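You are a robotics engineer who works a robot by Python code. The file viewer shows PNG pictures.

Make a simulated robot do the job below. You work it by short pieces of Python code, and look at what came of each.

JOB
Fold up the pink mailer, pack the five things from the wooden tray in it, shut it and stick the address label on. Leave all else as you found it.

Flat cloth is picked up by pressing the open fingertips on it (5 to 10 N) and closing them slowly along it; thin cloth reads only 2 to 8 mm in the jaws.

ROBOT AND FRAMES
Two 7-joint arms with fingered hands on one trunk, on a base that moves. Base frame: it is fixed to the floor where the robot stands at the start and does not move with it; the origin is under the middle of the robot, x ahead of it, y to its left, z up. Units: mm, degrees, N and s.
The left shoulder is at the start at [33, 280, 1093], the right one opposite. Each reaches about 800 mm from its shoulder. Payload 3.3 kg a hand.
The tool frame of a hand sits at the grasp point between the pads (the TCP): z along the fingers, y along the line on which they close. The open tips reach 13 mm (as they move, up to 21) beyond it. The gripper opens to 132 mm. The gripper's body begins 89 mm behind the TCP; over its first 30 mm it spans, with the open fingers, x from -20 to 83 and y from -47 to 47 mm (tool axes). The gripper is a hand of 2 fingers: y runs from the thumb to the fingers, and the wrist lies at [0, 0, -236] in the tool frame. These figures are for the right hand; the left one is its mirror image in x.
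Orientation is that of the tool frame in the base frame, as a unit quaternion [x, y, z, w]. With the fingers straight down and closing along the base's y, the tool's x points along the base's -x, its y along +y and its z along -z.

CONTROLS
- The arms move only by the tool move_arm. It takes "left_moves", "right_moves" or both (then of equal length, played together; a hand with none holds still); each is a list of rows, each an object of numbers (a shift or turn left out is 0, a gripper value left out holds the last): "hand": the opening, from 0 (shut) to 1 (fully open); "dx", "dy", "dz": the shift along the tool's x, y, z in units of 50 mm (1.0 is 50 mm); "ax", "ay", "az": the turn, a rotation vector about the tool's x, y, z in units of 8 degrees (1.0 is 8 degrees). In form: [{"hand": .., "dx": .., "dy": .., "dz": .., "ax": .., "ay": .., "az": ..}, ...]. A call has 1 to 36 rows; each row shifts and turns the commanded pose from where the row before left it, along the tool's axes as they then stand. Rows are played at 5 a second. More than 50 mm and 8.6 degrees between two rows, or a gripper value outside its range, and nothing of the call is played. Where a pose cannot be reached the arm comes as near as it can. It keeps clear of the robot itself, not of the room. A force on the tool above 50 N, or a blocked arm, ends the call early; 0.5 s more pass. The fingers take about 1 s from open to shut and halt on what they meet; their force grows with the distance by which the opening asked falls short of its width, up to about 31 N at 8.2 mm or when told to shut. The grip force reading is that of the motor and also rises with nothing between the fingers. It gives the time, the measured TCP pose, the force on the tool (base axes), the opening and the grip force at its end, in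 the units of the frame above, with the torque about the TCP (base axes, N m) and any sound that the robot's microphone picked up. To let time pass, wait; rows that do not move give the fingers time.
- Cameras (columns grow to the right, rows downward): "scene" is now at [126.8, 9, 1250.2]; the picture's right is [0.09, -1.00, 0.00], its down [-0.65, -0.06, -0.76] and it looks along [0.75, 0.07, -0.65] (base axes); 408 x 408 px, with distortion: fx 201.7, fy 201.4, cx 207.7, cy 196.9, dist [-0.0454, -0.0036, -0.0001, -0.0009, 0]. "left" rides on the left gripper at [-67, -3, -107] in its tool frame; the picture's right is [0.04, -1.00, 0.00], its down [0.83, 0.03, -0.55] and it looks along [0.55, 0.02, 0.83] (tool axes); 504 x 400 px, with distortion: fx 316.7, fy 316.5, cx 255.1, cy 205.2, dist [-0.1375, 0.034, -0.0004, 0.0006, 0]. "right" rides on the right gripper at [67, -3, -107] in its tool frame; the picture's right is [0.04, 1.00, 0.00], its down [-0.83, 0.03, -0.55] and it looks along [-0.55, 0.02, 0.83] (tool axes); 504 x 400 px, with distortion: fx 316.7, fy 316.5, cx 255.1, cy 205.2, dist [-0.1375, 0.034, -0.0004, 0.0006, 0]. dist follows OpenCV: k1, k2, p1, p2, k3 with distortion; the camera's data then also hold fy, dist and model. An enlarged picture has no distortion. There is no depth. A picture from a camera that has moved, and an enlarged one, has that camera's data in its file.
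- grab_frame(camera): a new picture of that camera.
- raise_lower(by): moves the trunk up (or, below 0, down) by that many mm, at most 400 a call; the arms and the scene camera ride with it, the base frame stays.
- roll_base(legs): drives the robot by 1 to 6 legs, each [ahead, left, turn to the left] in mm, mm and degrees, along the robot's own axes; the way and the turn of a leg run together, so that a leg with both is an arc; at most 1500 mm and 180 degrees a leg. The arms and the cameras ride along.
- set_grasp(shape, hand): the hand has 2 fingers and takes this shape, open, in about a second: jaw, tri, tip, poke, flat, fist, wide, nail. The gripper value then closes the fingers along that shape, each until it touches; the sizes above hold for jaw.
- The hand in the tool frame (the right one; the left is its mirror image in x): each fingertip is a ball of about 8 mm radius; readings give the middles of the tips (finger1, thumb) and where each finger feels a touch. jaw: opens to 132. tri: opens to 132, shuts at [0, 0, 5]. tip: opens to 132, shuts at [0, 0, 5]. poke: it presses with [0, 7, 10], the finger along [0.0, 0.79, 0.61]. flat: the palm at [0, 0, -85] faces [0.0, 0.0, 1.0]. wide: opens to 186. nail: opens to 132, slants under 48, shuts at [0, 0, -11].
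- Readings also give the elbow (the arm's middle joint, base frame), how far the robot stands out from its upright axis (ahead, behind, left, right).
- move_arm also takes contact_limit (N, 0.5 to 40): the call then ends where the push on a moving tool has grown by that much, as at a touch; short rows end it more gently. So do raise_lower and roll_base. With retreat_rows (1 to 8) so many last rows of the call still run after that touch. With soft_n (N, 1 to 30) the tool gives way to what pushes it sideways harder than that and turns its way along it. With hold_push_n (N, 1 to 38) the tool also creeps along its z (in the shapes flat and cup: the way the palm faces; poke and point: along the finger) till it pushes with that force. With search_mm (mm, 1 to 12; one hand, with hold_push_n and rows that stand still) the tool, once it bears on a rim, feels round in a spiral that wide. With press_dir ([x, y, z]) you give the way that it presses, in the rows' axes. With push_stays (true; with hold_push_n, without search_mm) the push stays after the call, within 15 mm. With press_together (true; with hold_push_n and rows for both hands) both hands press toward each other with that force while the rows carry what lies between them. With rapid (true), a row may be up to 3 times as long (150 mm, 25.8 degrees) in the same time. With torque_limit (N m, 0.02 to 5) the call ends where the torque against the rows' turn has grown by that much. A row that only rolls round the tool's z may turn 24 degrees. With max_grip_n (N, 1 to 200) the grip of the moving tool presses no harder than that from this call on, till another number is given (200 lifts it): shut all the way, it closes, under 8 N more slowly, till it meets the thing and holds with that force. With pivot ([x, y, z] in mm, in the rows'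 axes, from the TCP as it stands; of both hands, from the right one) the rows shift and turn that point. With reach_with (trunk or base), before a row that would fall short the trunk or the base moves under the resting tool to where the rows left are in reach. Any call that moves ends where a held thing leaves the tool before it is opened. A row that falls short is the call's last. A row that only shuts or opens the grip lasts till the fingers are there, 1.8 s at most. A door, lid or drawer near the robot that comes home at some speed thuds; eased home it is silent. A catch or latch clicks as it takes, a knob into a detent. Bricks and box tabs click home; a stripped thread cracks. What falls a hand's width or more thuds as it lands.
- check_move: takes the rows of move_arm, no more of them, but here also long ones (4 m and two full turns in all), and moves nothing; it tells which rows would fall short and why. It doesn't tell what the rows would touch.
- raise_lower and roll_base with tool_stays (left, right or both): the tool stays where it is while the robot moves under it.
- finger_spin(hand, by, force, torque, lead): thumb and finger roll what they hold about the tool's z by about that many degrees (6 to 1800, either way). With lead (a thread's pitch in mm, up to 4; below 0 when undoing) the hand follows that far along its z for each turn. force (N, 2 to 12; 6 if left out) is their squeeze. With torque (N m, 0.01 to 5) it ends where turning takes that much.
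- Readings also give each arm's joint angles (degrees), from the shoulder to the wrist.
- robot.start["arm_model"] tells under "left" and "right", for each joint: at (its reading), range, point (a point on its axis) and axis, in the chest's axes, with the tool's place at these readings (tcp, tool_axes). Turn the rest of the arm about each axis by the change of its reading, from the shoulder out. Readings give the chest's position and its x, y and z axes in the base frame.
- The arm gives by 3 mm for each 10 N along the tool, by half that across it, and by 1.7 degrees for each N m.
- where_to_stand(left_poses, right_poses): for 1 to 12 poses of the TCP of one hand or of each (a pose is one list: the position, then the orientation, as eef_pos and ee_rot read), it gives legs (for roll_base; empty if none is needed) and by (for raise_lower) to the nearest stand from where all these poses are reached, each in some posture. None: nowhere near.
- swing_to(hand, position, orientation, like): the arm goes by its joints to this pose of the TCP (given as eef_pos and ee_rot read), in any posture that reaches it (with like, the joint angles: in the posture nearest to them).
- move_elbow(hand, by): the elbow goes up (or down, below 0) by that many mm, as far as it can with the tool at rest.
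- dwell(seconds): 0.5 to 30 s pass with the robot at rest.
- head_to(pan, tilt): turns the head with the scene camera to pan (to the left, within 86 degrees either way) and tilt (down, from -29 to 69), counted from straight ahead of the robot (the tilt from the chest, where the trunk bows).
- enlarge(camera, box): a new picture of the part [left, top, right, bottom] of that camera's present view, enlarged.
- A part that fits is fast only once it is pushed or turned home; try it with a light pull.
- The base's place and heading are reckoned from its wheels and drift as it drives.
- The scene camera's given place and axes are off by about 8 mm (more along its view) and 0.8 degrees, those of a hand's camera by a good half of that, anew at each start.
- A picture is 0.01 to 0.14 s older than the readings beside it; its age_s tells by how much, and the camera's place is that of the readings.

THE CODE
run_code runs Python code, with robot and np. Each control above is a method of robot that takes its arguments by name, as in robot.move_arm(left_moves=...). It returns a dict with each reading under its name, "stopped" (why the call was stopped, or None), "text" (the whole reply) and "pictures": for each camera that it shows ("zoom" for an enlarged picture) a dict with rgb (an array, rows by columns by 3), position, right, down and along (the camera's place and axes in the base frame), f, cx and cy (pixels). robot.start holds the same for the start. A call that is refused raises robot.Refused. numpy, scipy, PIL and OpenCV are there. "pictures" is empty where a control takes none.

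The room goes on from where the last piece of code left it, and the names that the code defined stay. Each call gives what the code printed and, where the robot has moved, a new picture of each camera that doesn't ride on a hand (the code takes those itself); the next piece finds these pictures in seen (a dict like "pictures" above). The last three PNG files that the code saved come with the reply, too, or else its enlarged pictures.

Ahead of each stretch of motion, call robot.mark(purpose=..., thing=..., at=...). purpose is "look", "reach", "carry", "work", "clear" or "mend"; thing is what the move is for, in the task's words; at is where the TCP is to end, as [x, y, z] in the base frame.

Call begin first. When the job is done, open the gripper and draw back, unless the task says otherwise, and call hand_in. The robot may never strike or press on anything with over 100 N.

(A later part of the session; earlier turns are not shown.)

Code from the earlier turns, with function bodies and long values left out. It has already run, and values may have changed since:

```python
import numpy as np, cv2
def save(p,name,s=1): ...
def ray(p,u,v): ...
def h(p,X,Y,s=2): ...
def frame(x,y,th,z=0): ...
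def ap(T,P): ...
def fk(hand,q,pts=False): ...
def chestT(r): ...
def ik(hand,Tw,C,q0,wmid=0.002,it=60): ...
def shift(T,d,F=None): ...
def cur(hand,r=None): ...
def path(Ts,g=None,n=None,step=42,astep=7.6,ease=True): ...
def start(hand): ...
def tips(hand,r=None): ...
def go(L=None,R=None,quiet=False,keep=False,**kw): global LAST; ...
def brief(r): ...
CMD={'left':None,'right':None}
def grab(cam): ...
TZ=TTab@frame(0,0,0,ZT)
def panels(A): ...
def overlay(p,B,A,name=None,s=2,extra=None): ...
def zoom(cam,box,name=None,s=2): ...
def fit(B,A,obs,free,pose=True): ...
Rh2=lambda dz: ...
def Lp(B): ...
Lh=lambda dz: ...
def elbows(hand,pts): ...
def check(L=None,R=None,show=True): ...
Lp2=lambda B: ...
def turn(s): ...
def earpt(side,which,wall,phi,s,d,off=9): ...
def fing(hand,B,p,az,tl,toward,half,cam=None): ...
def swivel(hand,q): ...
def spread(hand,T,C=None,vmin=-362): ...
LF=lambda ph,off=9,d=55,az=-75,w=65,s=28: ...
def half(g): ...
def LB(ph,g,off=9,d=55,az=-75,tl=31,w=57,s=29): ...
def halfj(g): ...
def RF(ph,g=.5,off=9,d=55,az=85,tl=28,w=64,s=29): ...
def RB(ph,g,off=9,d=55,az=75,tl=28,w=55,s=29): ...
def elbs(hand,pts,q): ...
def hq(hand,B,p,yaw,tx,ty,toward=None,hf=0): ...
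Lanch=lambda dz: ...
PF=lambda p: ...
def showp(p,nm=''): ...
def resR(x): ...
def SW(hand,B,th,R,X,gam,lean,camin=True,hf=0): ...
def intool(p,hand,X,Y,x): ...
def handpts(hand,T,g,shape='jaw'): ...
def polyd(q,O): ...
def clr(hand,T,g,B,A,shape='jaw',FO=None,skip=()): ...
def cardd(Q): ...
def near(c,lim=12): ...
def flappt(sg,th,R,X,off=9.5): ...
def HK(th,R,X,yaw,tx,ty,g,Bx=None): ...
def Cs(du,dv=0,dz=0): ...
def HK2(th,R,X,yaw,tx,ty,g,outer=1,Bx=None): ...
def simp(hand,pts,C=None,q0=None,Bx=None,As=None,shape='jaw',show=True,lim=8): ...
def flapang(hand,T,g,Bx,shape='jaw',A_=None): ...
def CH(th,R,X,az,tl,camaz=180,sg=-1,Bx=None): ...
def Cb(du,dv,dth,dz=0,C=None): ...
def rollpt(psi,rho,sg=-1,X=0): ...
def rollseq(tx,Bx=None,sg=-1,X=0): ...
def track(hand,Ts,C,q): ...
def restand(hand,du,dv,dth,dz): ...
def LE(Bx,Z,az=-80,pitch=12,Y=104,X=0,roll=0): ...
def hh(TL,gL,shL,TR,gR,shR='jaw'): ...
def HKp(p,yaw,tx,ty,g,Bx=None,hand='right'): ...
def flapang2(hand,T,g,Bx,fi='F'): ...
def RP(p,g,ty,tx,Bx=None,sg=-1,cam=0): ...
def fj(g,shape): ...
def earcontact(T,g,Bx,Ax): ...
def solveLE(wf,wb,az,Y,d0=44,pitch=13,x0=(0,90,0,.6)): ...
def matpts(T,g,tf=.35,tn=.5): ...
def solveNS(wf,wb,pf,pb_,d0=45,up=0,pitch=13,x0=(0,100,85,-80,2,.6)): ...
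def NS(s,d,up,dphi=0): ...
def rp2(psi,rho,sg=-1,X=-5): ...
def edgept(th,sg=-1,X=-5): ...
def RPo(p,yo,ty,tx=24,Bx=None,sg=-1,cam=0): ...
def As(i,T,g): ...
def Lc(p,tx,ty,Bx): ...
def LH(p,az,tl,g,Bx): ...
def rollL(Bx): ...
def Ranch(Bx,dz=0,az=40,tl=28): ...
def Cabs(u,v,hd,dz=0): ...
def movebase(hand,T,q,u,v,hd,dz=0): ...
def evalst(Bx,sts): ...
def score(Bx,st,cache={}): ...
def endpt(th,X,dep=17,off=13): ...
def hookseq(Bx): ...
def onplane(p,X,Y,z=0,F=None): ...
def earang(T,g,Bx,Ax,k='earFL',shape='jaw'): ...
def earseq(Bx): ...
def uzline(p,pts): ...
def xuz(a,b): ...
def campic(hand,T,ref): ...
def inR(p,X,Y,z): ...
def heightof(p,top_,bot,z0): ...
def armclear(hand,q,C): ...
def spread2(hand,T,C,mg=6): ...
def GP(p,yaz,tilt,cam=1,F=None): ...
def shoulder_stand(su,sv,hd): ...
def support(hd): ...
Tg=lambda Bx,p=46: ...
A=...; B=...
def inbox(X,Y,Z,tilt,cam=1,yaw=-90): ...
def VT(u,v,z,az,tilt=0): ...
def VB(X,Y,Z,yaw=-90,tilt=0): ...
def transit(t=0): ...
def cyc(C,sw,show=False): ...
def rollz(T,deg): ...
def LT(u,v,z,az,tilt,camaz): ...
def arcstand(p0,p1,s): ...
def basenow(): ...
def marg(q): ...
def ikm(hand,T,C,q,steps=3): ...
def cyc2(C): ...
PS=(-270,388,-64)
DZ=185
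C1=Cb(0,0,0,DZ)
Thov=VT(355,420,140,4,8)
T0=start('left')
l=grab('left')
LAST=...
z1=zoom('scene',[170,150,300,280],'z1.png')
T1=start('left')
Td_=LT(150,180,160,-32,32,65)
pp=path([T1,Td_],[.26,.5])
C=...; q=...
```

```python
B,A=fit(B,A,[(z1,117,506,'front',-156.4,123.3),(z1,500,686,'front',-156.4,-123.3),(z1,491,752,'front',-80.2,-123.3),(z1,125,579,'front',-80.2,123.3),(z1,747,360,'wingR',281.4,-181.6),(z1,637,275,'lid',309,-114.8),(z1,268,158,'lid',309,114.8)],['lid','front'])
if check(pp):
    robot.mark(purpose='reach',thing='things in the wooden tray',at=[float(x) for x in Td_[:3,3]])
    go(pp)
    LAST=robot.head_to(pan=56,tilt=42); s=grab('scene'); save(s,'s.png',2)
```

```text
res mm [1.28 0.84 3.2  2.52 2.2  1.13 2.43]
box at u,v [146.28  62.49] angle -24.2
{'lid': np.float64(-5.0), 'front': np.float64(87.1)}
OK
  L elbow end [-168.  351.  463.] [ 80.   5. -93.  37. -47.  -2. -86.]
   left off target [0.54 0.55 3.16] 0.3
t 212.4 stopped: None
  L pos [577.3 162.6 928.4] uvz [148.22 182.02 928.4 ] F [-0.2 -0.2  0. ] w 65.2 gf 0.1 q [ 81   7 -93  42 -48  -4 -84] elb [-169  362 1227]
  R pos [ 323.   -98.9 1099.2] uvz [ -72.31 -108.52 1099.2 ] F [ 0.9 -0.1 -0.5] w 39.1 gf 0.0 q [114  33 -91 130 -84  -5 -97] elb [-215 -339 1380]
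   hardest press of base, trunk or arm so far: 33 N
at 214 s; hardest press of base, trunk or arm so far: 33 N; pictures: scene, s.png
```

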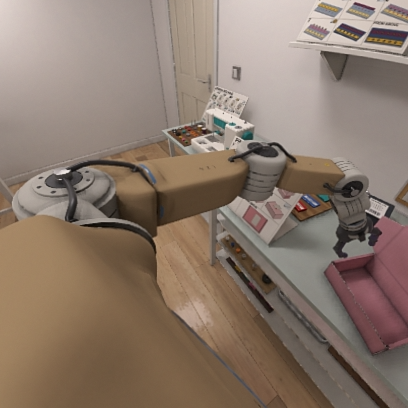

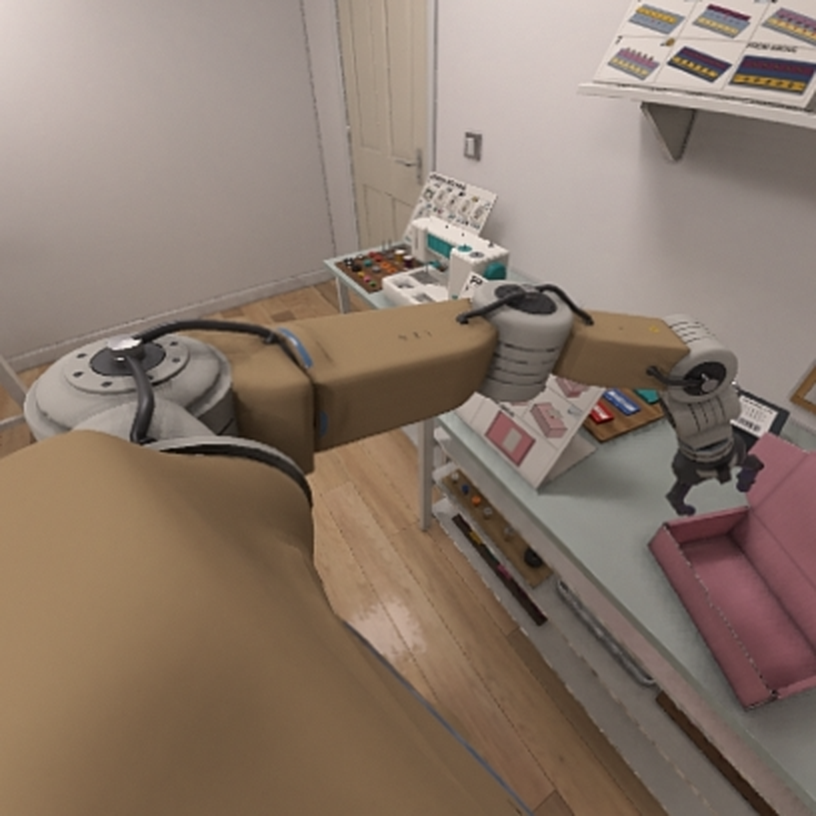

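```python
def legto(tg):
    b=basenow(); th=tg[2]-b[2]; z=complex(tg[0]-b[0],tg[1]-b[1])*np.exp(-1j*np.radians(b[2]+th/2)); return [float(z.real),float(z.imag),float(th)]
lg=legto(PS); print(lg)
robot.mark(purpose='reach',thing='things in the wooden tray',at=[float(x) for x in cur('left')[:3,3]])
LAST=robot.roll_base(legs=[lg],tool_stays='left'); CMD['left']=CMD['right']=None; brief(LAST); print(basenow())
s=grab('scene'); save(s,'s.png',2)
```

```text
[8.762518119213098, 374.35317857171333, -64.0]
t 223.4 stopped: None
  L pos [568.  154.9 929.5] uvz [139.93 173.24 929.5 ] F [ 1.  -0.2  0.3] w 65.3 gf 0.2 q [ 100   20 -129  132  -85  -36   65] elb [ 163  253 1309]
  R pos [ 121.9  -38.4 1099.5] uvz [-279.29  -72.98 1099.5 ] F [ 0.5 -0.1 -0.1] w 39.1 gf 0.0 q [114  33 -91 130 -84  -5 -97] elb [-549  -41 1378]
   hardest press of base, trunk or arm so far: 33 N
(np.float64(-283.67637489379985), np.float64(371.39688249514467), -64.4)
at 223 s; hardest press of base, trunk or arm so far: 33 N; pictures: scene, s.png
```

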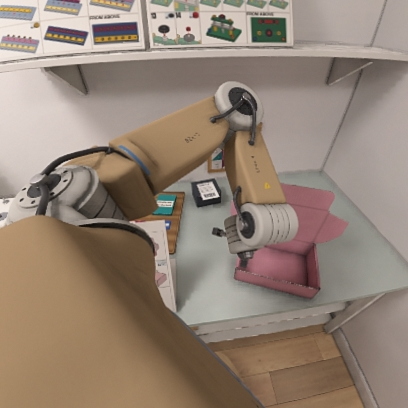

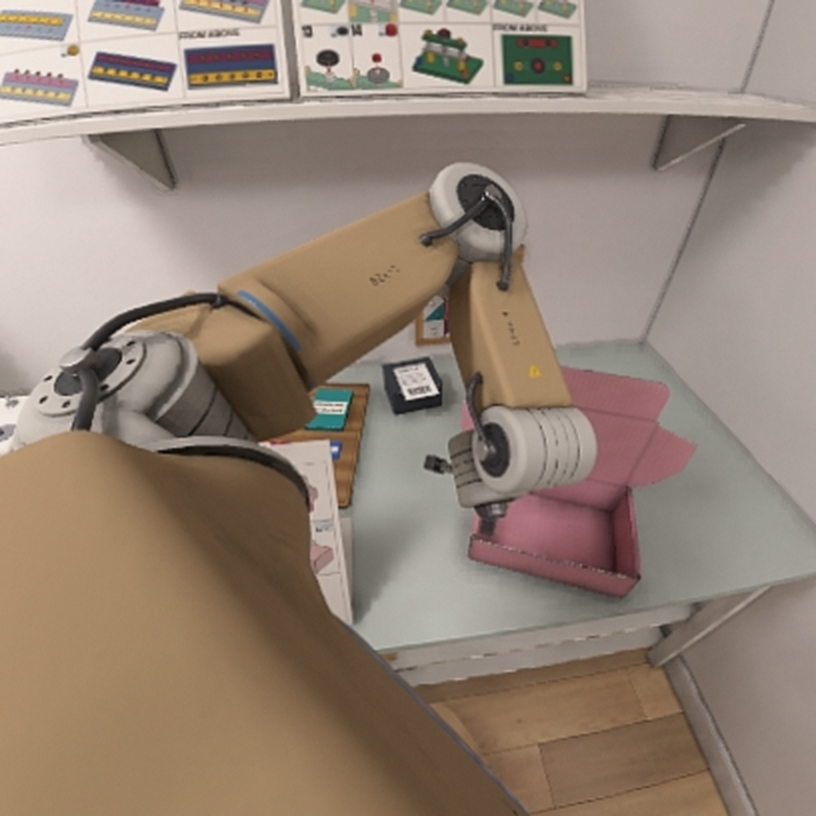

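```python
C=chestT(LAST); print('shoulder',ap(np.linalg.inv(TZ)@C,fk('left',np.zeros(7),True)[1][1]).round()); print(cyc2(C))
z1=zoom('scene',[220,170,360,310]); overlay(z1,B,A,'z1.png')
zl2=zoom('scene',[180,165,235,220],'zl2.png')
zt2=zoom('scene',[130,185,200,255],'zt2.png')
```

```text
shoulder [-23. 470. 514.]
teal e0 m18(q5) c93 | yel e0 m18(q5) c97 | purp e0 m14(q3) c108 | red e0 m18(q5) c70
at 223 s; hardest press of base, trunk or arm so far: 33 N; pictures: z1.png, zl2.png, zt2.png
```

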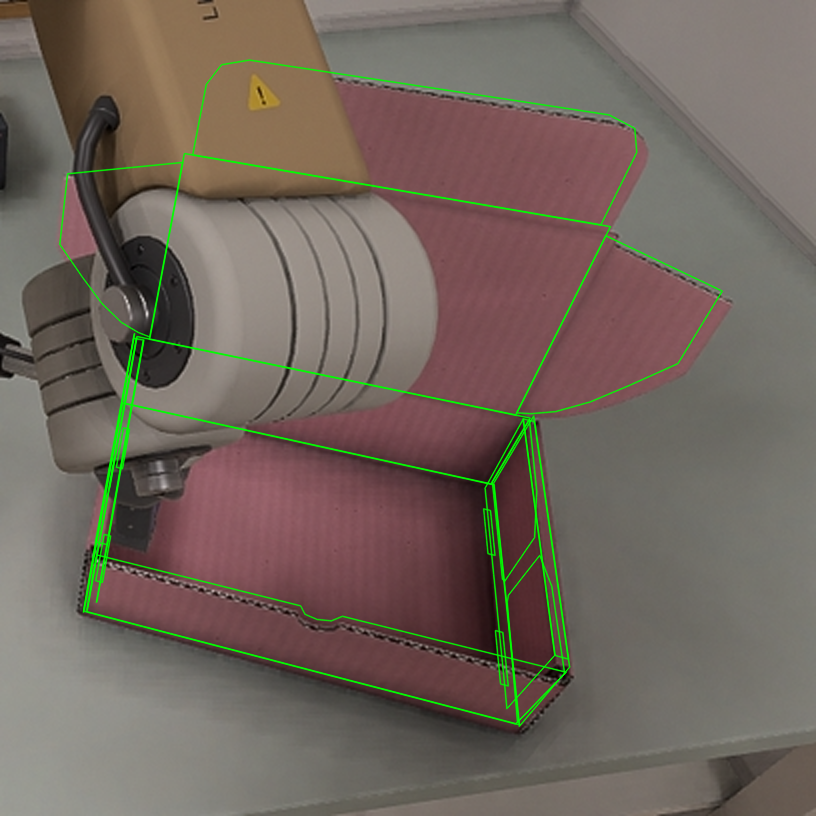

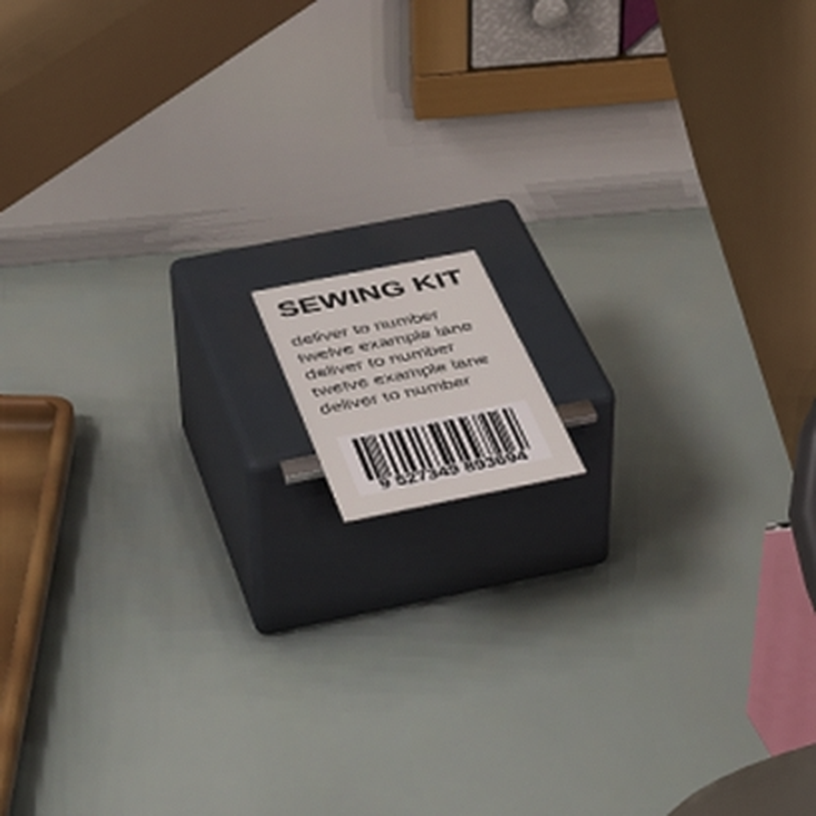

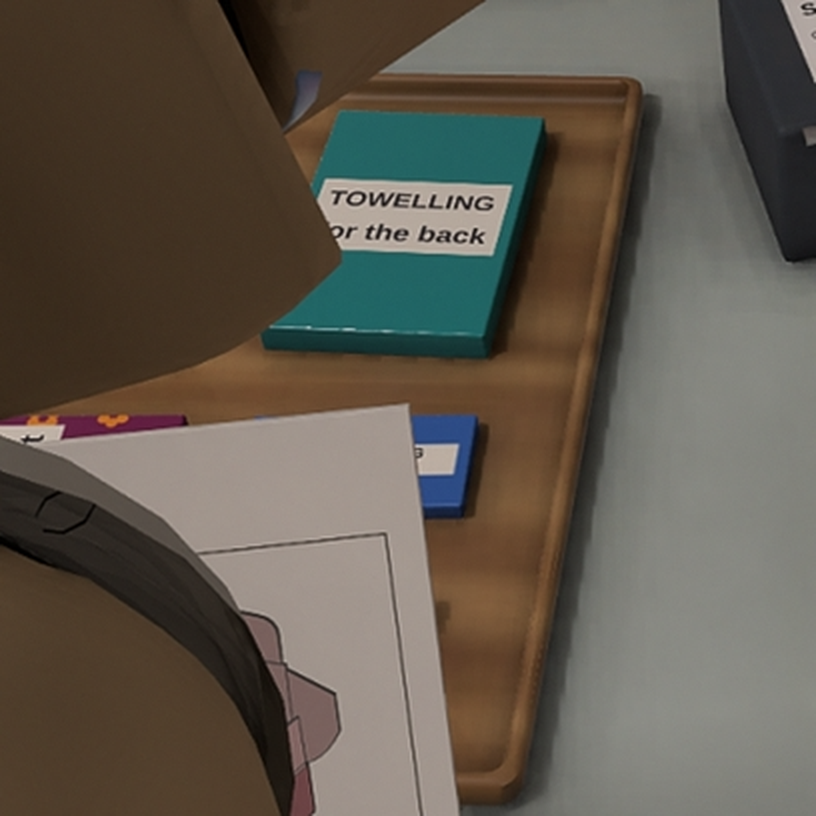

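```python
Bold=B.copy()
B,A=fit(B,A,[(z1,88,558,'front',-156.4,125),(z1,568,682,'front',-156.4,-125),(z1,523,731,'front',-80.2,-126),(z1,80,611,'front',-80.2,126),(z1,731,301,'wingR',281.4,-181.6),(z1,617,236,'lid',309,-114.8),(z1,67,174,'wingL',281.4,181.6)],['lid','front'])
print('teal',[onplane(zt2,*p,z=19).round()[:2] for p in [(339,112),(544,118),(486,339),(262,331)]])
print('teal front bottom',onplane(zt2,487,357,z=6).round(), 'blue',[onplane(zt2,*p,z=14).round()[:2] for p in [(477,416),(463,505)]])
print('tray',[onplane(zt2,*p,z=16).round()[:2] for p in [(641,78),(520,790)]])
print('disp bottom',[onplane(zl2,*p,z=0).round()[:2] for p in [(262,635),(608,563)]])
print('card corner',onplane(zt2,408,404,z=250).round())
Thov=VT(375,420,135,4,8)
pp=path([cur('left'),LT(310,272,148,-24,14,125),Thov],[.5,.65,.82]); q=simp('left',pp[::2],lim=60); check(pp)
```

```text
res mm [1.81 0.85 1.73 0.57 1.35 1.86 1.64]
box at u,v [144.15  62.99] angle -25.0
{'lid': np.float64(-4.1), 'front': np.float64(85.5)}
teal [array([588., 477.]), array([571., 391.]), array([445., 417.]), array([463., 502.])]
teal front bottom [448. 418.   6.] blue [array([411., 422.]), array([369., 427.])]
tray [array([594., 349.]), array([247., 410.])]
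disp bottom [array([487., 297.]), array([502., 183.])]
card corner [203. 409. 250.]
0 [-40 108 167] [ 101   25 -129  131  -81  -36   61] e 0.0 elb [186 267 545] inL:56(Ftip) spL:56(Ftip) front:57(Ftip) sideL:58(Ftip) earFL:60(Ftip) armcard 227
1 [ -5 146 164] [ 103   40 -129  127  -74  -34   53] e 0.0 elb [233 332 546] wingL:42(Ttip) spL:54(Ftip) sideL:54(Ftip) inL:55(Ftip) earFL:56(Ftip) lid:58(Ttip) armcard 197
2 [ 24 185 160] [ 105   53 -129  122  -69  -29   47] e 0.0 elb [258 394 543] wingL:26(Ttip) armcard 175
3 [ 46 223 156] [ 106   64 -129  116  -65  -23   44] e 0.0 elb [267 444 537]  armcard 161
4 [ 61 259 153] [ 108   71 -128  110  -64  -16   44] e 0.0 elb [269 483 530] wingL:49(Ftip) armcard 157
5 [ 69 295 150] [ 108   76 -128  106  -65  -14   51] e 0.0 elb [267 506 525] wingL:59(Ftip) armcard 154
6 [ 72 335 146] [ 109   81 -128  103  -67  -13   58] e 0.0 elb [263 531 518]  armcard 154
7 [ 69 376 143] [ 110   87 -128   99  -69  -11   64] e 0.0 elb [256 557 510]  armcard 159
8 [ 60 413 141] [ 111   92 -127   97  -71  -11   69] e 0.0 elb [247 582 501]  armcard 167
OK
  L elbow end [245. 587. 499.] [ 111.   94. -126.   96.  -72.  -10.   70.]
at 223 s; hardest press of base, trunk or arm so far: 33 N; pictures: scene
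```

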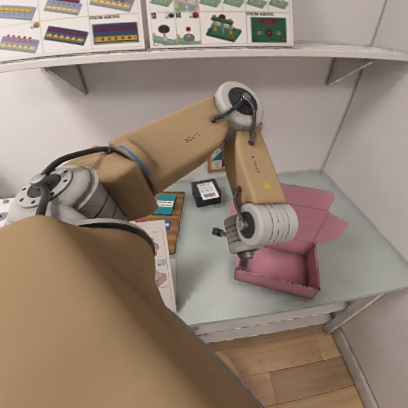

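```python
pp=path([cur('left'),LT(305,282,148,-24,14,125),Thov],[.5,.62,.82])
if check(pp):
    robot.mark(purpose='reach',thing='towelling pack in the wooden tray',at=[float(x) for x in Thov[:3,3]])
    go(pp)
h1=grab('left'); save(h1,'l.png',2); print(LAST['chest position'])
```

```text
OK
  L elbow end [244. 587. 499.] [ 112.   94. -127.   96.  -72.  -10.   70.]
   left off target [-1.1  -1.5   0.65] 0.3
t 228.0 stopped: None
  L pos [829.6 369.7 901.6] uvz [373.4  418.32 901.6 ] F [0.7 0.7 0.7] w 107.5 gf 0.1 q [ 102   94 -117   98  -71  -11   72] elb [ 243  591 1267]
  R pos [ 123.7  -39.5 1099.5] uvz [-277.37  -73.85 1099.5 ] F [-0.3 -0.2 -1. ] w 39.1 gf 0.0 q [114  33 -92 130 -84  -5 -97] elb [-547  -45 1379]
   hardest press of base, trunk or arm so far: 33 N
[172.8, 398.3, 1275.7]
at 228 s; hardest press of base, trunk or arm so far: 33 N; pictures: scene, l.png
```

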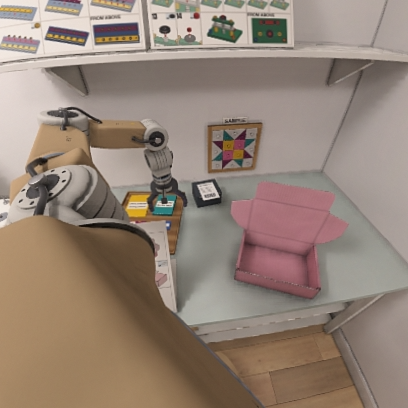

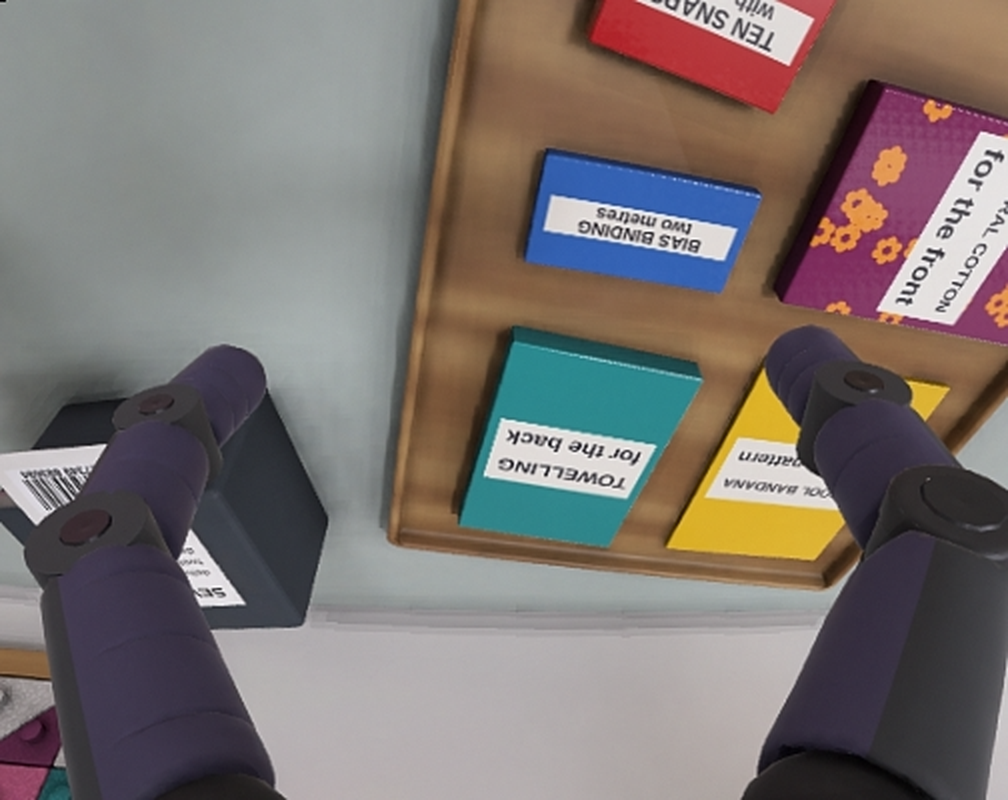

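```python
ha=zoom('left',[180,140,400,310],'ha.png'); hb=zoom('left',[320,140,504,310],'hb.png'); zt3=zoom('scene',[120,180,190,250],'zt3.png')
```

```text
at 228 s; hardest press of base, trunk or arm so far: 33 N; pictures: ha.png, hb.png, zt3.png
```

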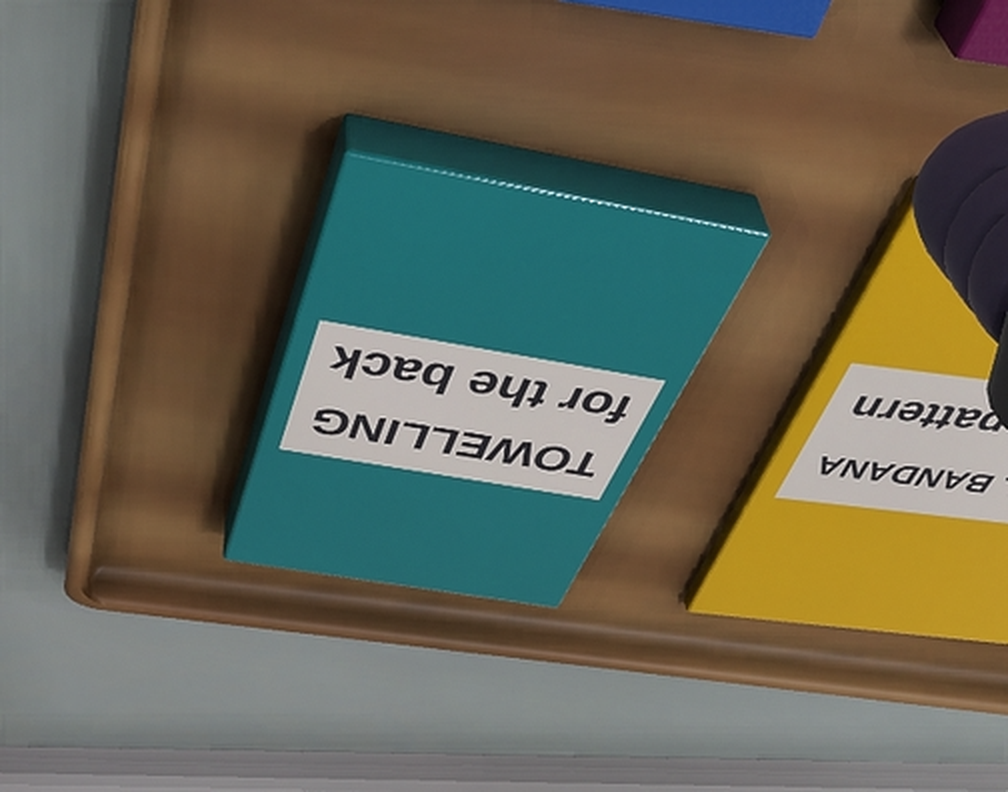

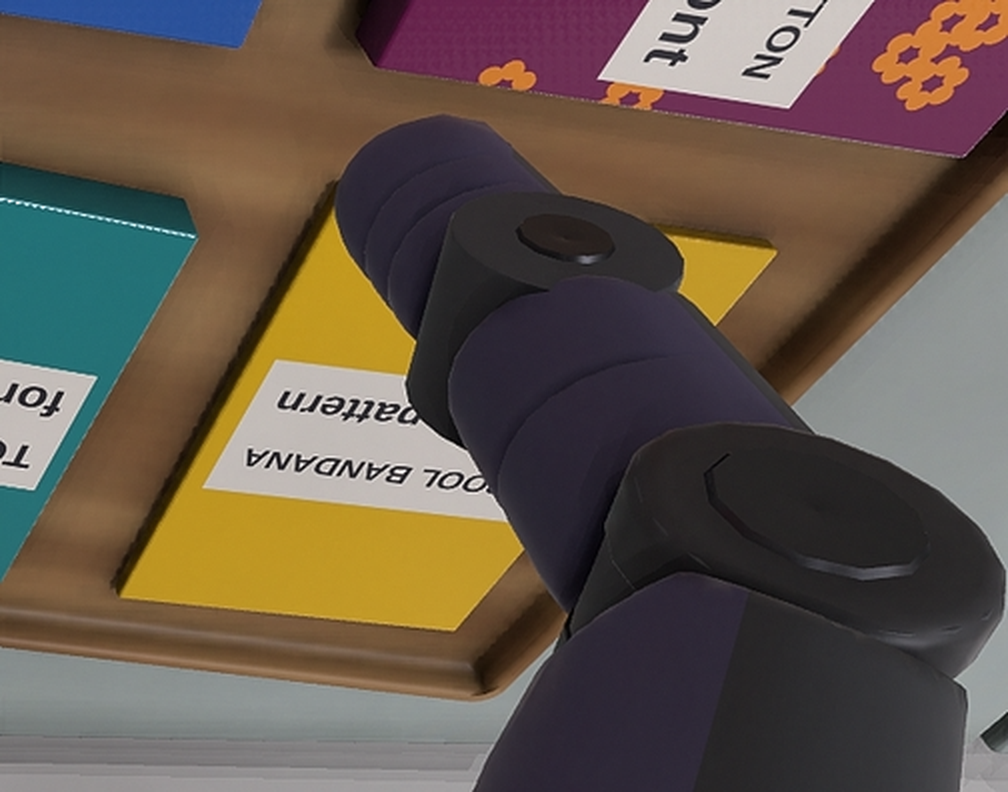

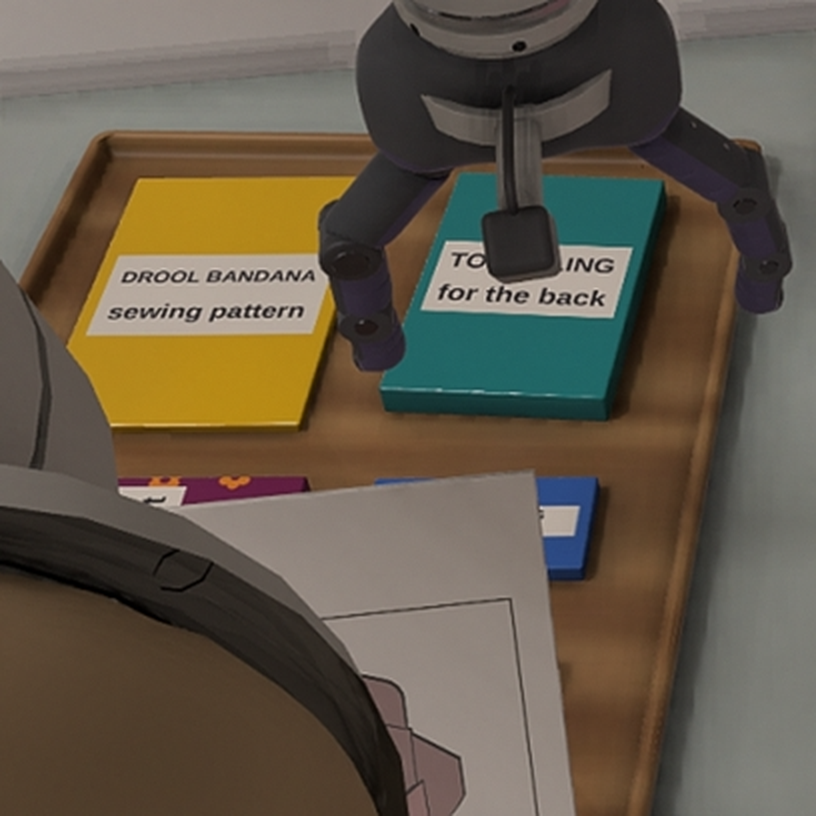

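```python
iZ=np.linalg.inv(TZ)
def tri2(*obs):
    Am=np.zeros((3,3)); b=np.zeros(3); rs=[ray(*h(*o)) for o in obs]
    for o,d in rs: M_=np.eye(3)-np.outer(d,d); Am+=M_; b+=M_@o
    P=np.linalg.solve(Am,b); return ap(iZ,P).round(1),round(max(np.linalg.norm(np.cross(P-o,d)) for o,d in rs),1)
for nm,o in {'teal FR top':((ha,345,151),(zt3,605,398)),'teal FR bot':((ha,345,114),(zt3,607,419)),'teal FL top':((ha,769,235),(zt3,381,388)),'teal FL bot':((ha,756,196),(zt3,383,410)),'teal BR':((ha,225,558),(zt3,664,180)),'teal BL':((ha,558,607),(zt3,459,174)),
 'teal lab':((ha,319,321),(zt3,613,318)),'yel BL':((hb,455,630),(zt3,136,178)),'yel lab':((hb,276,360),(zt3,312,333)),'tray BL':((hb,490,700),(zt3,98,131)),'purple BR':((hb,375,66),(zt3,307,477)),'blue BR':((h1,526,262),(zt3,598,477)),'blue BL':((h1,719,293),(zt3,377,480))}.items(): print(nm,*tri2(*o))
for z in (18,22): print(z,[onplane(ha,*p,z=z).round()[:2] for p in [(345,151),(769,235),(558,607),(225,558)]])
print(heightof(ha,(345,151),(345,114),7), heightof(hb,(777,251),(770,241),7), heightof(zt3,(300,425),(301,431),7))
```

```text
teal FR top [461.  421.6   3.3] 2.4
teal FR bot [456.8 421.6  -4.1] 2.2
teal FL top [453.5 501.   33.6] 2.0
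teal FL bot [458.  503.6  16.4] 1.6
teal BR [603.7 393.8  -6.9] 2.2
teal BL [548.2 471.7  51.9] 1.5
teal lab [531.1 418.8 -21.5] 1.1
yel BL [604.9 612.8  20.6] 0.3
yel lab [492.9 529.8  27.6] 1.1
tray BL [632.9 631.3  25.4] 0.6
purple BR [419.6 527.5  25.6] 1.9
blue BR [418.9 425.1   5.1] 2.8
blue BL [421.8 504.2  17. ] 2.0
18 [array([449., 423.]), array([468., 509.]), array([593., 483.]), array([575., 397.])]
22 [array([447., 423.]), array([465., 508.]), array([588., 482.]), array([570., 397.])]
12.381228807830155 3.245940996400549 3.2630771310230102
at 228 s; hardest press of base, trunk or arm so far: 33 N; pictures: none, as the robot has not moved
```

```python
Tg=VT(519,452,26,-11.6,12)
pp=path([cur('left'),VT(490,452,72,-9,11),Tg],[.82,.8,.8]); simp('left',pp[-2:],lim=30)
if check(pp):
    robot.mark(purpose='reach',thing='towelling pack',at=[float(x) for x in shift(Tg,[0,0,-11])[:3,3]])
    go(pp,keep=True)
h2=grab('left'); save(h2,'l.png',2)
```

```text
0 [167 508  46] [  69   68 -135   39  -24   28   54] e 0.0 elb [262 483 450]  armcard 201
1 [174 511  31] [  60   62 -133   28  -18   34   59] e 0.0 elb [254 470 420] table:18(Ftip) armcard 175
OK
  L elbow end [253. 469. 418.] [  59.   62. -131.   27.  -20.   34.   57.]
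   left off target [ 1.17 -2.11 -0.39] 0.4
t 230.3 stopped: None
  L pos [978.4 383.6 791.5] uvz [519.4  450.25 791.5 ] F [-0.1 -0.7 -0.1] w 105.5 gf 0.0 q [  58   63 -126   27  -23   33   53] elb [ 250  470 1181]
  R pos [ 123.6  -39.4 1099.5] uvz [-277.48  -73.77 1099.5 ] F [-0.1 -0.2  0.2] w 39.1 gf 0.0 q [114  33 -92 130 -84  -5 -97] elb [-547  -45 1379]
   hardest press of base, trunk or arm so far: 33 N
at 230 s; hardest press of base, trunk or arm so far: 33 N; pictures: scene, l.png
```

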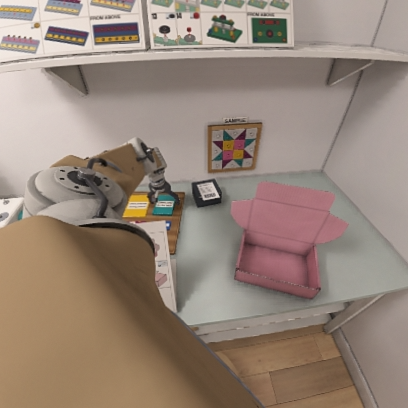

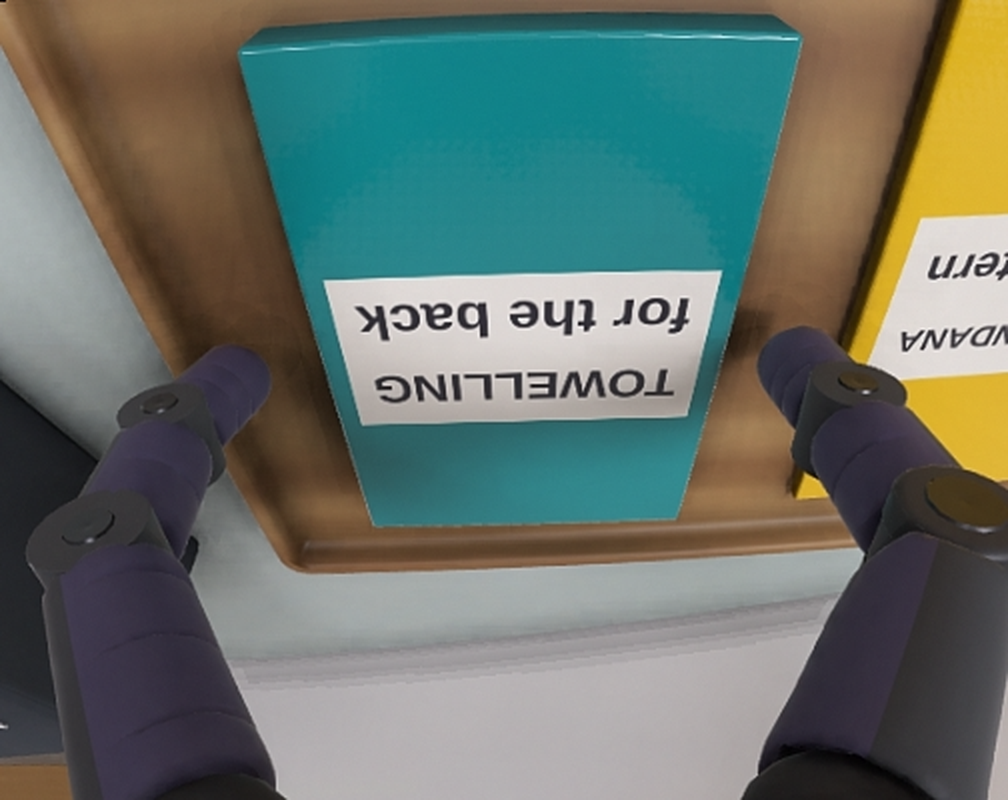

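```python
for nm,o in {'teal FR top':((ha,345,151),(h2,240,51)),'teal FR bot':((ha,345,114),(h2,261,30)),'teal FL top':((ha,769,235),(h2,801,37)),'teal FL bot':((ha,756,196),(h2,771,14)),'teal BR':((ha,225,558),(h2,373,527)),'teal BL':((ha,558,607),(h2,677,519)),
 'lab':((ha,319,321),(h2,325,281)),'lab2':((ha,664,380),(h2,722,270)),'yel BR':((ha,690,610),(h2,799,499)),'yel lab':((ha,851,364),(h2,920,218))}.items(): print(nm,*tri2(*o))
for z in (18,22):
    c=np.array([onplane(h2,*p,z=z) for p in [(240,51),(801,37),(677,519),(373,527)]]); print(z,c[:,:2].round().tolist(),c.mean(0).round(1),np.linalg.norm(c[0]-c[1]).round(1),np.linalg.norm(c[1]-c[2]).round(1))
print(ap(iZ,tips('left')) if callable(tips) else '')
```

```text
teal FR top [450.8 424.1  14.9] 1.0
teal FR bot [450.4 424.2   2.9] 0.9
teal FL top [468.1 510.4  18.3] 1.2
teal FL bot [467.3 510.    6.2] 0.8
teal BR [577.4 396.8  16.1] 0.2
teal BL [606.3 486.    9.1] 0.4
lab [495.7 419.5  14.8] 0.7
lab2 [512.4 497.9  14.6] 1.2
yel BR [618.1 526.9   1.2] 1.3
yel lab [507.4 538.1  14.9] 0.7
18 [[450.0, 426.0], [468.0, 512.0], [593.0, 485.0], [575.0, 398.0]] [521.6 455.3  18. ] 87.3 128.1
22 [[449.0, 428.0], [467.0, 510.0], [587.0, 485.0], [570.0, 401.0]] [518.3 456.   22. ] 84.0 123.2
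[[508.52 390.74  25.  ]
 [532.36 509.98  25.59]]
at 230 s; hardest press of base, trunk or arm so far: 33 N; pictures: none, as the robot has not moved
```

```python
T0=start('left'); Ta=shift(T0,[1,4,-8],TZ)
p=[(Ta,.78)]+[(shift(Ta,[0,0,-4*i]),.78) for i in (1,2,3)]
if check(p): go(p,contact_limit=2)
print(ap(iZ,tips('left')).round(1),LAST['left_fingertips'])
```

```text
OK
  L elbow end [233. 469. 373.] [  46.   56. -138.   12.    0.   43.   78.]
   left off target [1.59 0.24 9.21] 0.3
t 231.7 stopped: stopped in row 4 (left hand): the force on the tool changed by as much as was asked; the commanded pose now lies on the row's line, as far along as the tool got
  L pos [980.3 389.8 781.1] uvz [520.53 456.64 781.1 ] F [ 0.4  0.  -0.3] w 100.6 gf 0.0 q [  52   60 -126   20  -19   37   56] elb [ 242  467 1162]
  R pos [ 123.8  -39.4 1099.5] uvz [-277.28  -73.74 1099.5 ] F [ 0.2 -0.1 -0.4] w 39.1 gf 0.0 q [114  33 -92 130 -84  -5 -97] elb [-547  -45 1379]
   hardest press of base, trunk or arm so far: 33 N
[[510.2 398.5  15.8]
 [533.3 515.7  15. ]] [[0.3, 59.0, 4.5], [-0.1, -60.4, 5.1]]
at 232 s; hardest press of base, trunk or arm so far: 33 N; pictures: scene
```

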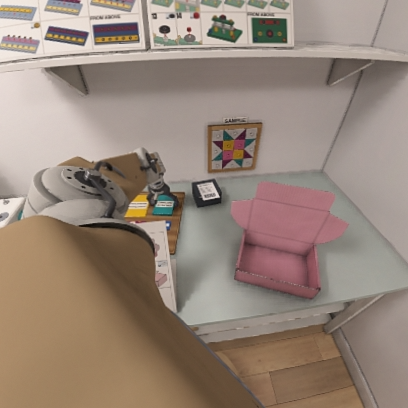

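```python
print(LAST.get('left_touch'))
T0=cur('left'); go([(T0,.5)],max_grip_n=12,keep=True); print(LAST['left_fingertips'])
h3=grab('left'); save(h3,'l.png',2)
```

```text
None
   left off target [0.  0.2 0.4] 0.0
t 233.0 stopped: None
  L pos [980.3 390.  781.5] uvz [520.51 456.84 781.5 ] F [ 1.1 -0.5  1.4] w 83.3 gf 12.0 q [  52   60 -126   20  -19   37   56] elb [ 242  467 1162]
  R pos [ 123.8  -39.3 1099.6] uvz [-277.29  -73.64 1099.6 ] F [-0.1  0.3  0.4] w 39.1 gf 0.1 q [114  33 -92 130 -84  -5 -97] elb [-547  -45 1379]
   left_mean force: [0.22, -0.23, 0.39] | left_touch: [[0.4, 45.2, 6.0], [0.1, -46.0, 4.9]] | right_mean force: [0.15, 0.01, 0.14] | hardest press of base, trunk or arm so far: 33 N
[[-0.4, 49.9, 4.7], [0.4, -51.9, 5.3]]
at 233 s; hardest press of base, trunk or arm so far: 33 N; pictures: scene, l.png
```

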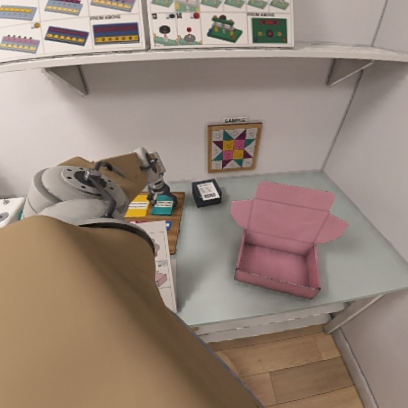

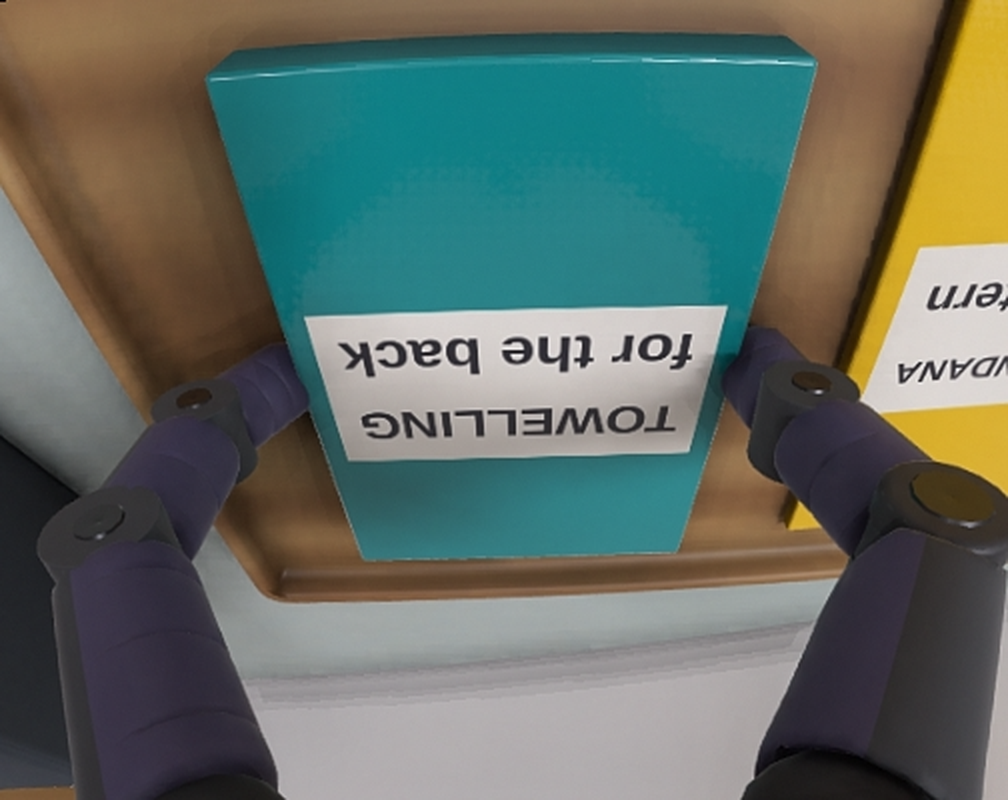

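```python
def itempts(Tgrasp,c,yaw,L,W,z0,z1):
    F=TZ@frame(c[0],c[1],yaw); xs=np.linspace(-L/2,L/2,7); ys=np.linspace(-W/2,W/2,5)
    P=np.array([[x,y,z] for x in xs for y in ys for z in (z0,z1) if abs(x)==L/2 or abs(y)==W/2]); return ap(np.linalg.inv(Tgrasp)@F,P)
def iclr(T,Pi):
    P=ap(T,Pi); F,O=panels(A); out={}
    for k in O:
        if k.startswith('slot') or k.startswith('ear') or k.startswith('side'): continue
        out[k]=(polyd(ap(np.linalg.inv(B@F[k]),P),O[k]).min()-1.5,'it')
    Q=ap(iZ,P); out['card']=(cardd(Q).min(),'it')
    d=np.abs(ap(np.linalg.inv(frame(535,247,7.5)),Q)-[0,0,36])-[75,58,36]; out['disp']=(np.linalg.norm(np.maximum(d,0),axis=1).min(),'it')
    return out
def simc(pts,Pi,g,lim=25,ev=1):
    q=np.array(LAST['left_joint angles']); C=chestT(LAST)
    for i,(T,_) in enumerate(pts):
        q,e=ik('left',T,C,q)
        if i%ev==0 or i==len(pts)-1: print(i,(iZ@T)[:3,3].round().astype(int),q.round().astype(int),round(e,1),near(clr('left',T,g,B,A),lim),'|',near(iclr(T,Pi),lim))
T0=start('left'); Pi=itempts(T0,(521.5,457),-11.6,130,90,6,18)
cp=path([T0,VT(515,452,60,-12,12),VT(450,400,100,-20,12),VT(350,322,115,-35,11),VB(15,250,122,-35,11),VB(-8,140,122,-70,11),VB(-3,12,112,-90,12)])
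simc(cp,Pi,.66); check(cp)
```

```text
0 [519 455  45] [  62   66 -125   31  -28   31   48] 0.0  | 
1 [507 447  76] [  76   74 -125   47  -37   20   40] 0.0  | 
2 [477 423  95] [  87   80 -124   63  -46    8   37] 0.0  | 
3 [444 396 106] [  92   83 -123   76  -51    0   39] 0.0  | 
4 [411 369 112] [  94   84 -121   85  -54   -5   40] 0.0  | 
5 [378 342 117] [  95   83 -121   93  -56   -9   43] 0.0  | 
6 [348 322 120] [  96   81 -120   99  -57  -11   45] 0.0  | 
7 [319 309 123] [  96   81 -120  105  -58  -13   44] 0.0  | 
8 [293 299 125] [  96   80 -120  110  -58  -15   41] 0.0  | 
9 [269 288 127] [  96   78 -120  114  -58  -16   39] 0.0  | 
10 [251 275 127] [  96   76 -120  116  -58  -16   35] 0.0  | 
11 [236 259 127] [  96   73 -120  116  -57  -15   31] 0.0  | wingL:22(it)
12 [223 241 127] [  95   69 -120  115  -56  -14   26] 0.0  | wingL:8(it)
13 [211 220 127] [  95   65 -120  113  -55  -12   22] 0.0  | wingL:14(it) lid:22(it)
14 [197 196 127] [  95   60 -119  110  -55  -10   17] 0.0  | lid:22(it)
15 [182 166 126] [  94   53 -119  106  -54   -7   13] 0.0  | 
16 [166 128 122] [  93   46 -118   99  -52   -4    8] 0.0  | 
17 [153  94 119] [  92   39 -118   91  -51    0    4] 0.0 lid:25(Tprox) | 
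18 [147  76 117] [  91   35 -118   86  -51    2    1] 0.0 lid:22(Tprox) | 
OK
  L elbow end [219. 308. 506.] [  91.   35. -118.   86.  -51.    2.    1.]
at 233 s; hardest press of base, trunk or arm so far: 33 N; pictures: scene
```

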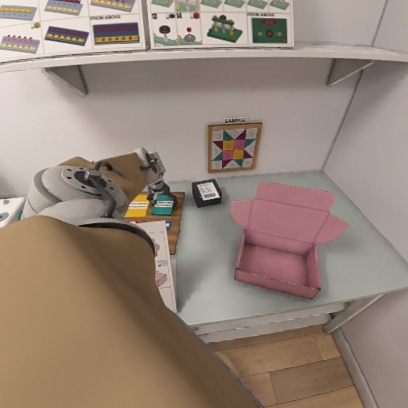

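```python
def corridor(t): return [VT(345,330,115,-38,t),VB(-8,252,122,-42,t),VB(-30,150,122,-74,t)]
cp=path([T0,VT(515,452,60,-12,12),VT(450,400,100,-20,12)]+corridor(11)+[VB(-4,10,112,-90,12)])
simc(cp,Pi,.66,lim=45)
if check(cp):
    robot.mark(purpose='carry',thing='towelling pack',at=[float(x) for x in VB(-2,0,13,-90,12)[:3,3]])
    go(cp,keep=True)
h4=grab('left'); overlay(h4,B,A,'l.png'); z1=zoom('scene',[220,170,360,310],'z1.png')
```

```text
0 [518 455  46] [  63   66 -125   31  -28   30   48] 0.0 table:33(Ttip) | 
1 [506 446  77] [  77   74 -125   47  -38   20   40] 0.0  | 
2 [475 420  96] [  88   80 -124   64  -46    8   37] 0.0  | 
3 [440 394 107] [  93   84 -123   77  -51   -1   38] 0.0  | disp:36(it)
4 [405 368 113] [  95   85 -121   87  -54   -6   39] 0.0  | disp:29(it)
5 [369 344 118] [  96   84 -121   96  -56   -9   41] 0.0  | disp:44(it)
6 [337 328 121] [  96   83 -120  103  -57  -12   41] 0.0  | 
7 [307 318 123] [  96   83 -120  109  -58  -14   39] 0.0  | 
8 [280 310 125] [  97   83 -120  114  -58  -16   37] 0.0 card:33(cam) | wingL:44(it)
9 [255 302 127] [  96   81 -121  118  -58  -17   34] 0.0 card:22(cam) | 
10 [235 291 127] [  96   79 -121  120  -58  -17   31] 0.0 card:21(cam) | 
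11 [218 275 127] [  96   76 -121  121  -57  -17   27] 0.0 card:28(cam) | spL:36(it) wingL:37(it) inL:40(it)
12 [204 256 127] [  95   71 -120  120  -56  -16   23] 0.0 card:44(cam) | spL:31(it) inL:31(it) wingL:35(it)
13 [191 233 127] [  95   66 -120  118  -55  -14   18] 0.0 sideL:43(Ftip) spL:43(Ftip) | spL:31(it) inL:31(it) front:42(it) wingL:42(it) lid:44(it)
14 [178 207 127] [  95   61 -119  115  -55  -12   14] 0.0 sideL:35(Ftip) spL:35(Ftip) inL:36(Ftip) front:37(Ftip) earFL:38(Ftip) | inL:32(it) spL:32(it) front:36(it)
15 [166 173 125] [  94   54 -118  109  -54   -9   12] 0.0 inL:33(Ttip) spL:33(Ttip) sideL:34(Ttip) front:35(Ftip) earBL:40(Ttip) earFL:42(Ftip) | inL:30(it) spL:30(it) front:34(it)
16 [156 132 122] [  93   46 -118  101  -53   -5    8] 0.0 front:34(Ftip) lid:39(Tprox) | inL:28(it) spL:28(it) front:33(it)
17 [149  94 119] [  92   39 -117   91  -52   -1    4] 0.0 lid:29(Tprox) front:35(Ftip) back:43(Ttip) | inL:32(it) spL:32(it) front:38(it) lid:40(it)
18 [145  75 117] [  91   35 -117   86  -51    2    1] 0.0 lid:23(Tprox) front:37(Ftip) back:38(Ttip) | lid:36(it) front:42(it) back:43(it)
OK
  L elbow end [218. 307. 505.] [  91.   35. -117.   86.  -51.    2.    1.]
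   left off target [-1.11  1.67  0.31] 0.4
t 238.0 stopped: None
  L pos [560.1  58.1 878.2] uvz [143.89  76.2  878.2 ] F [ 0.   0.2 -1.3] w 82.8 gf 11.2 q [  88   37 -110   87  -56   -1   -1] elb [ 223  317 1256]
  R pos [ 122.1  -38.9 1099.5] uvz [-279.03  -73.45 1099.5 ] F [-0.1 -0.3  0.3] w 39.1 gf 0.1 q [114  33 -92 130 -84  -5 -97] elb [-545  -43 1378]
   left_touch: [[0.1, 44.2, 5.2], [-0.4, -46.0, 4.8]] | hardest press of base, trunk or arm so far: 33 N
at 238 s; hardest press of base, trunk or arm so far: 33 N; pictures: scene, l.png, z1.png
```

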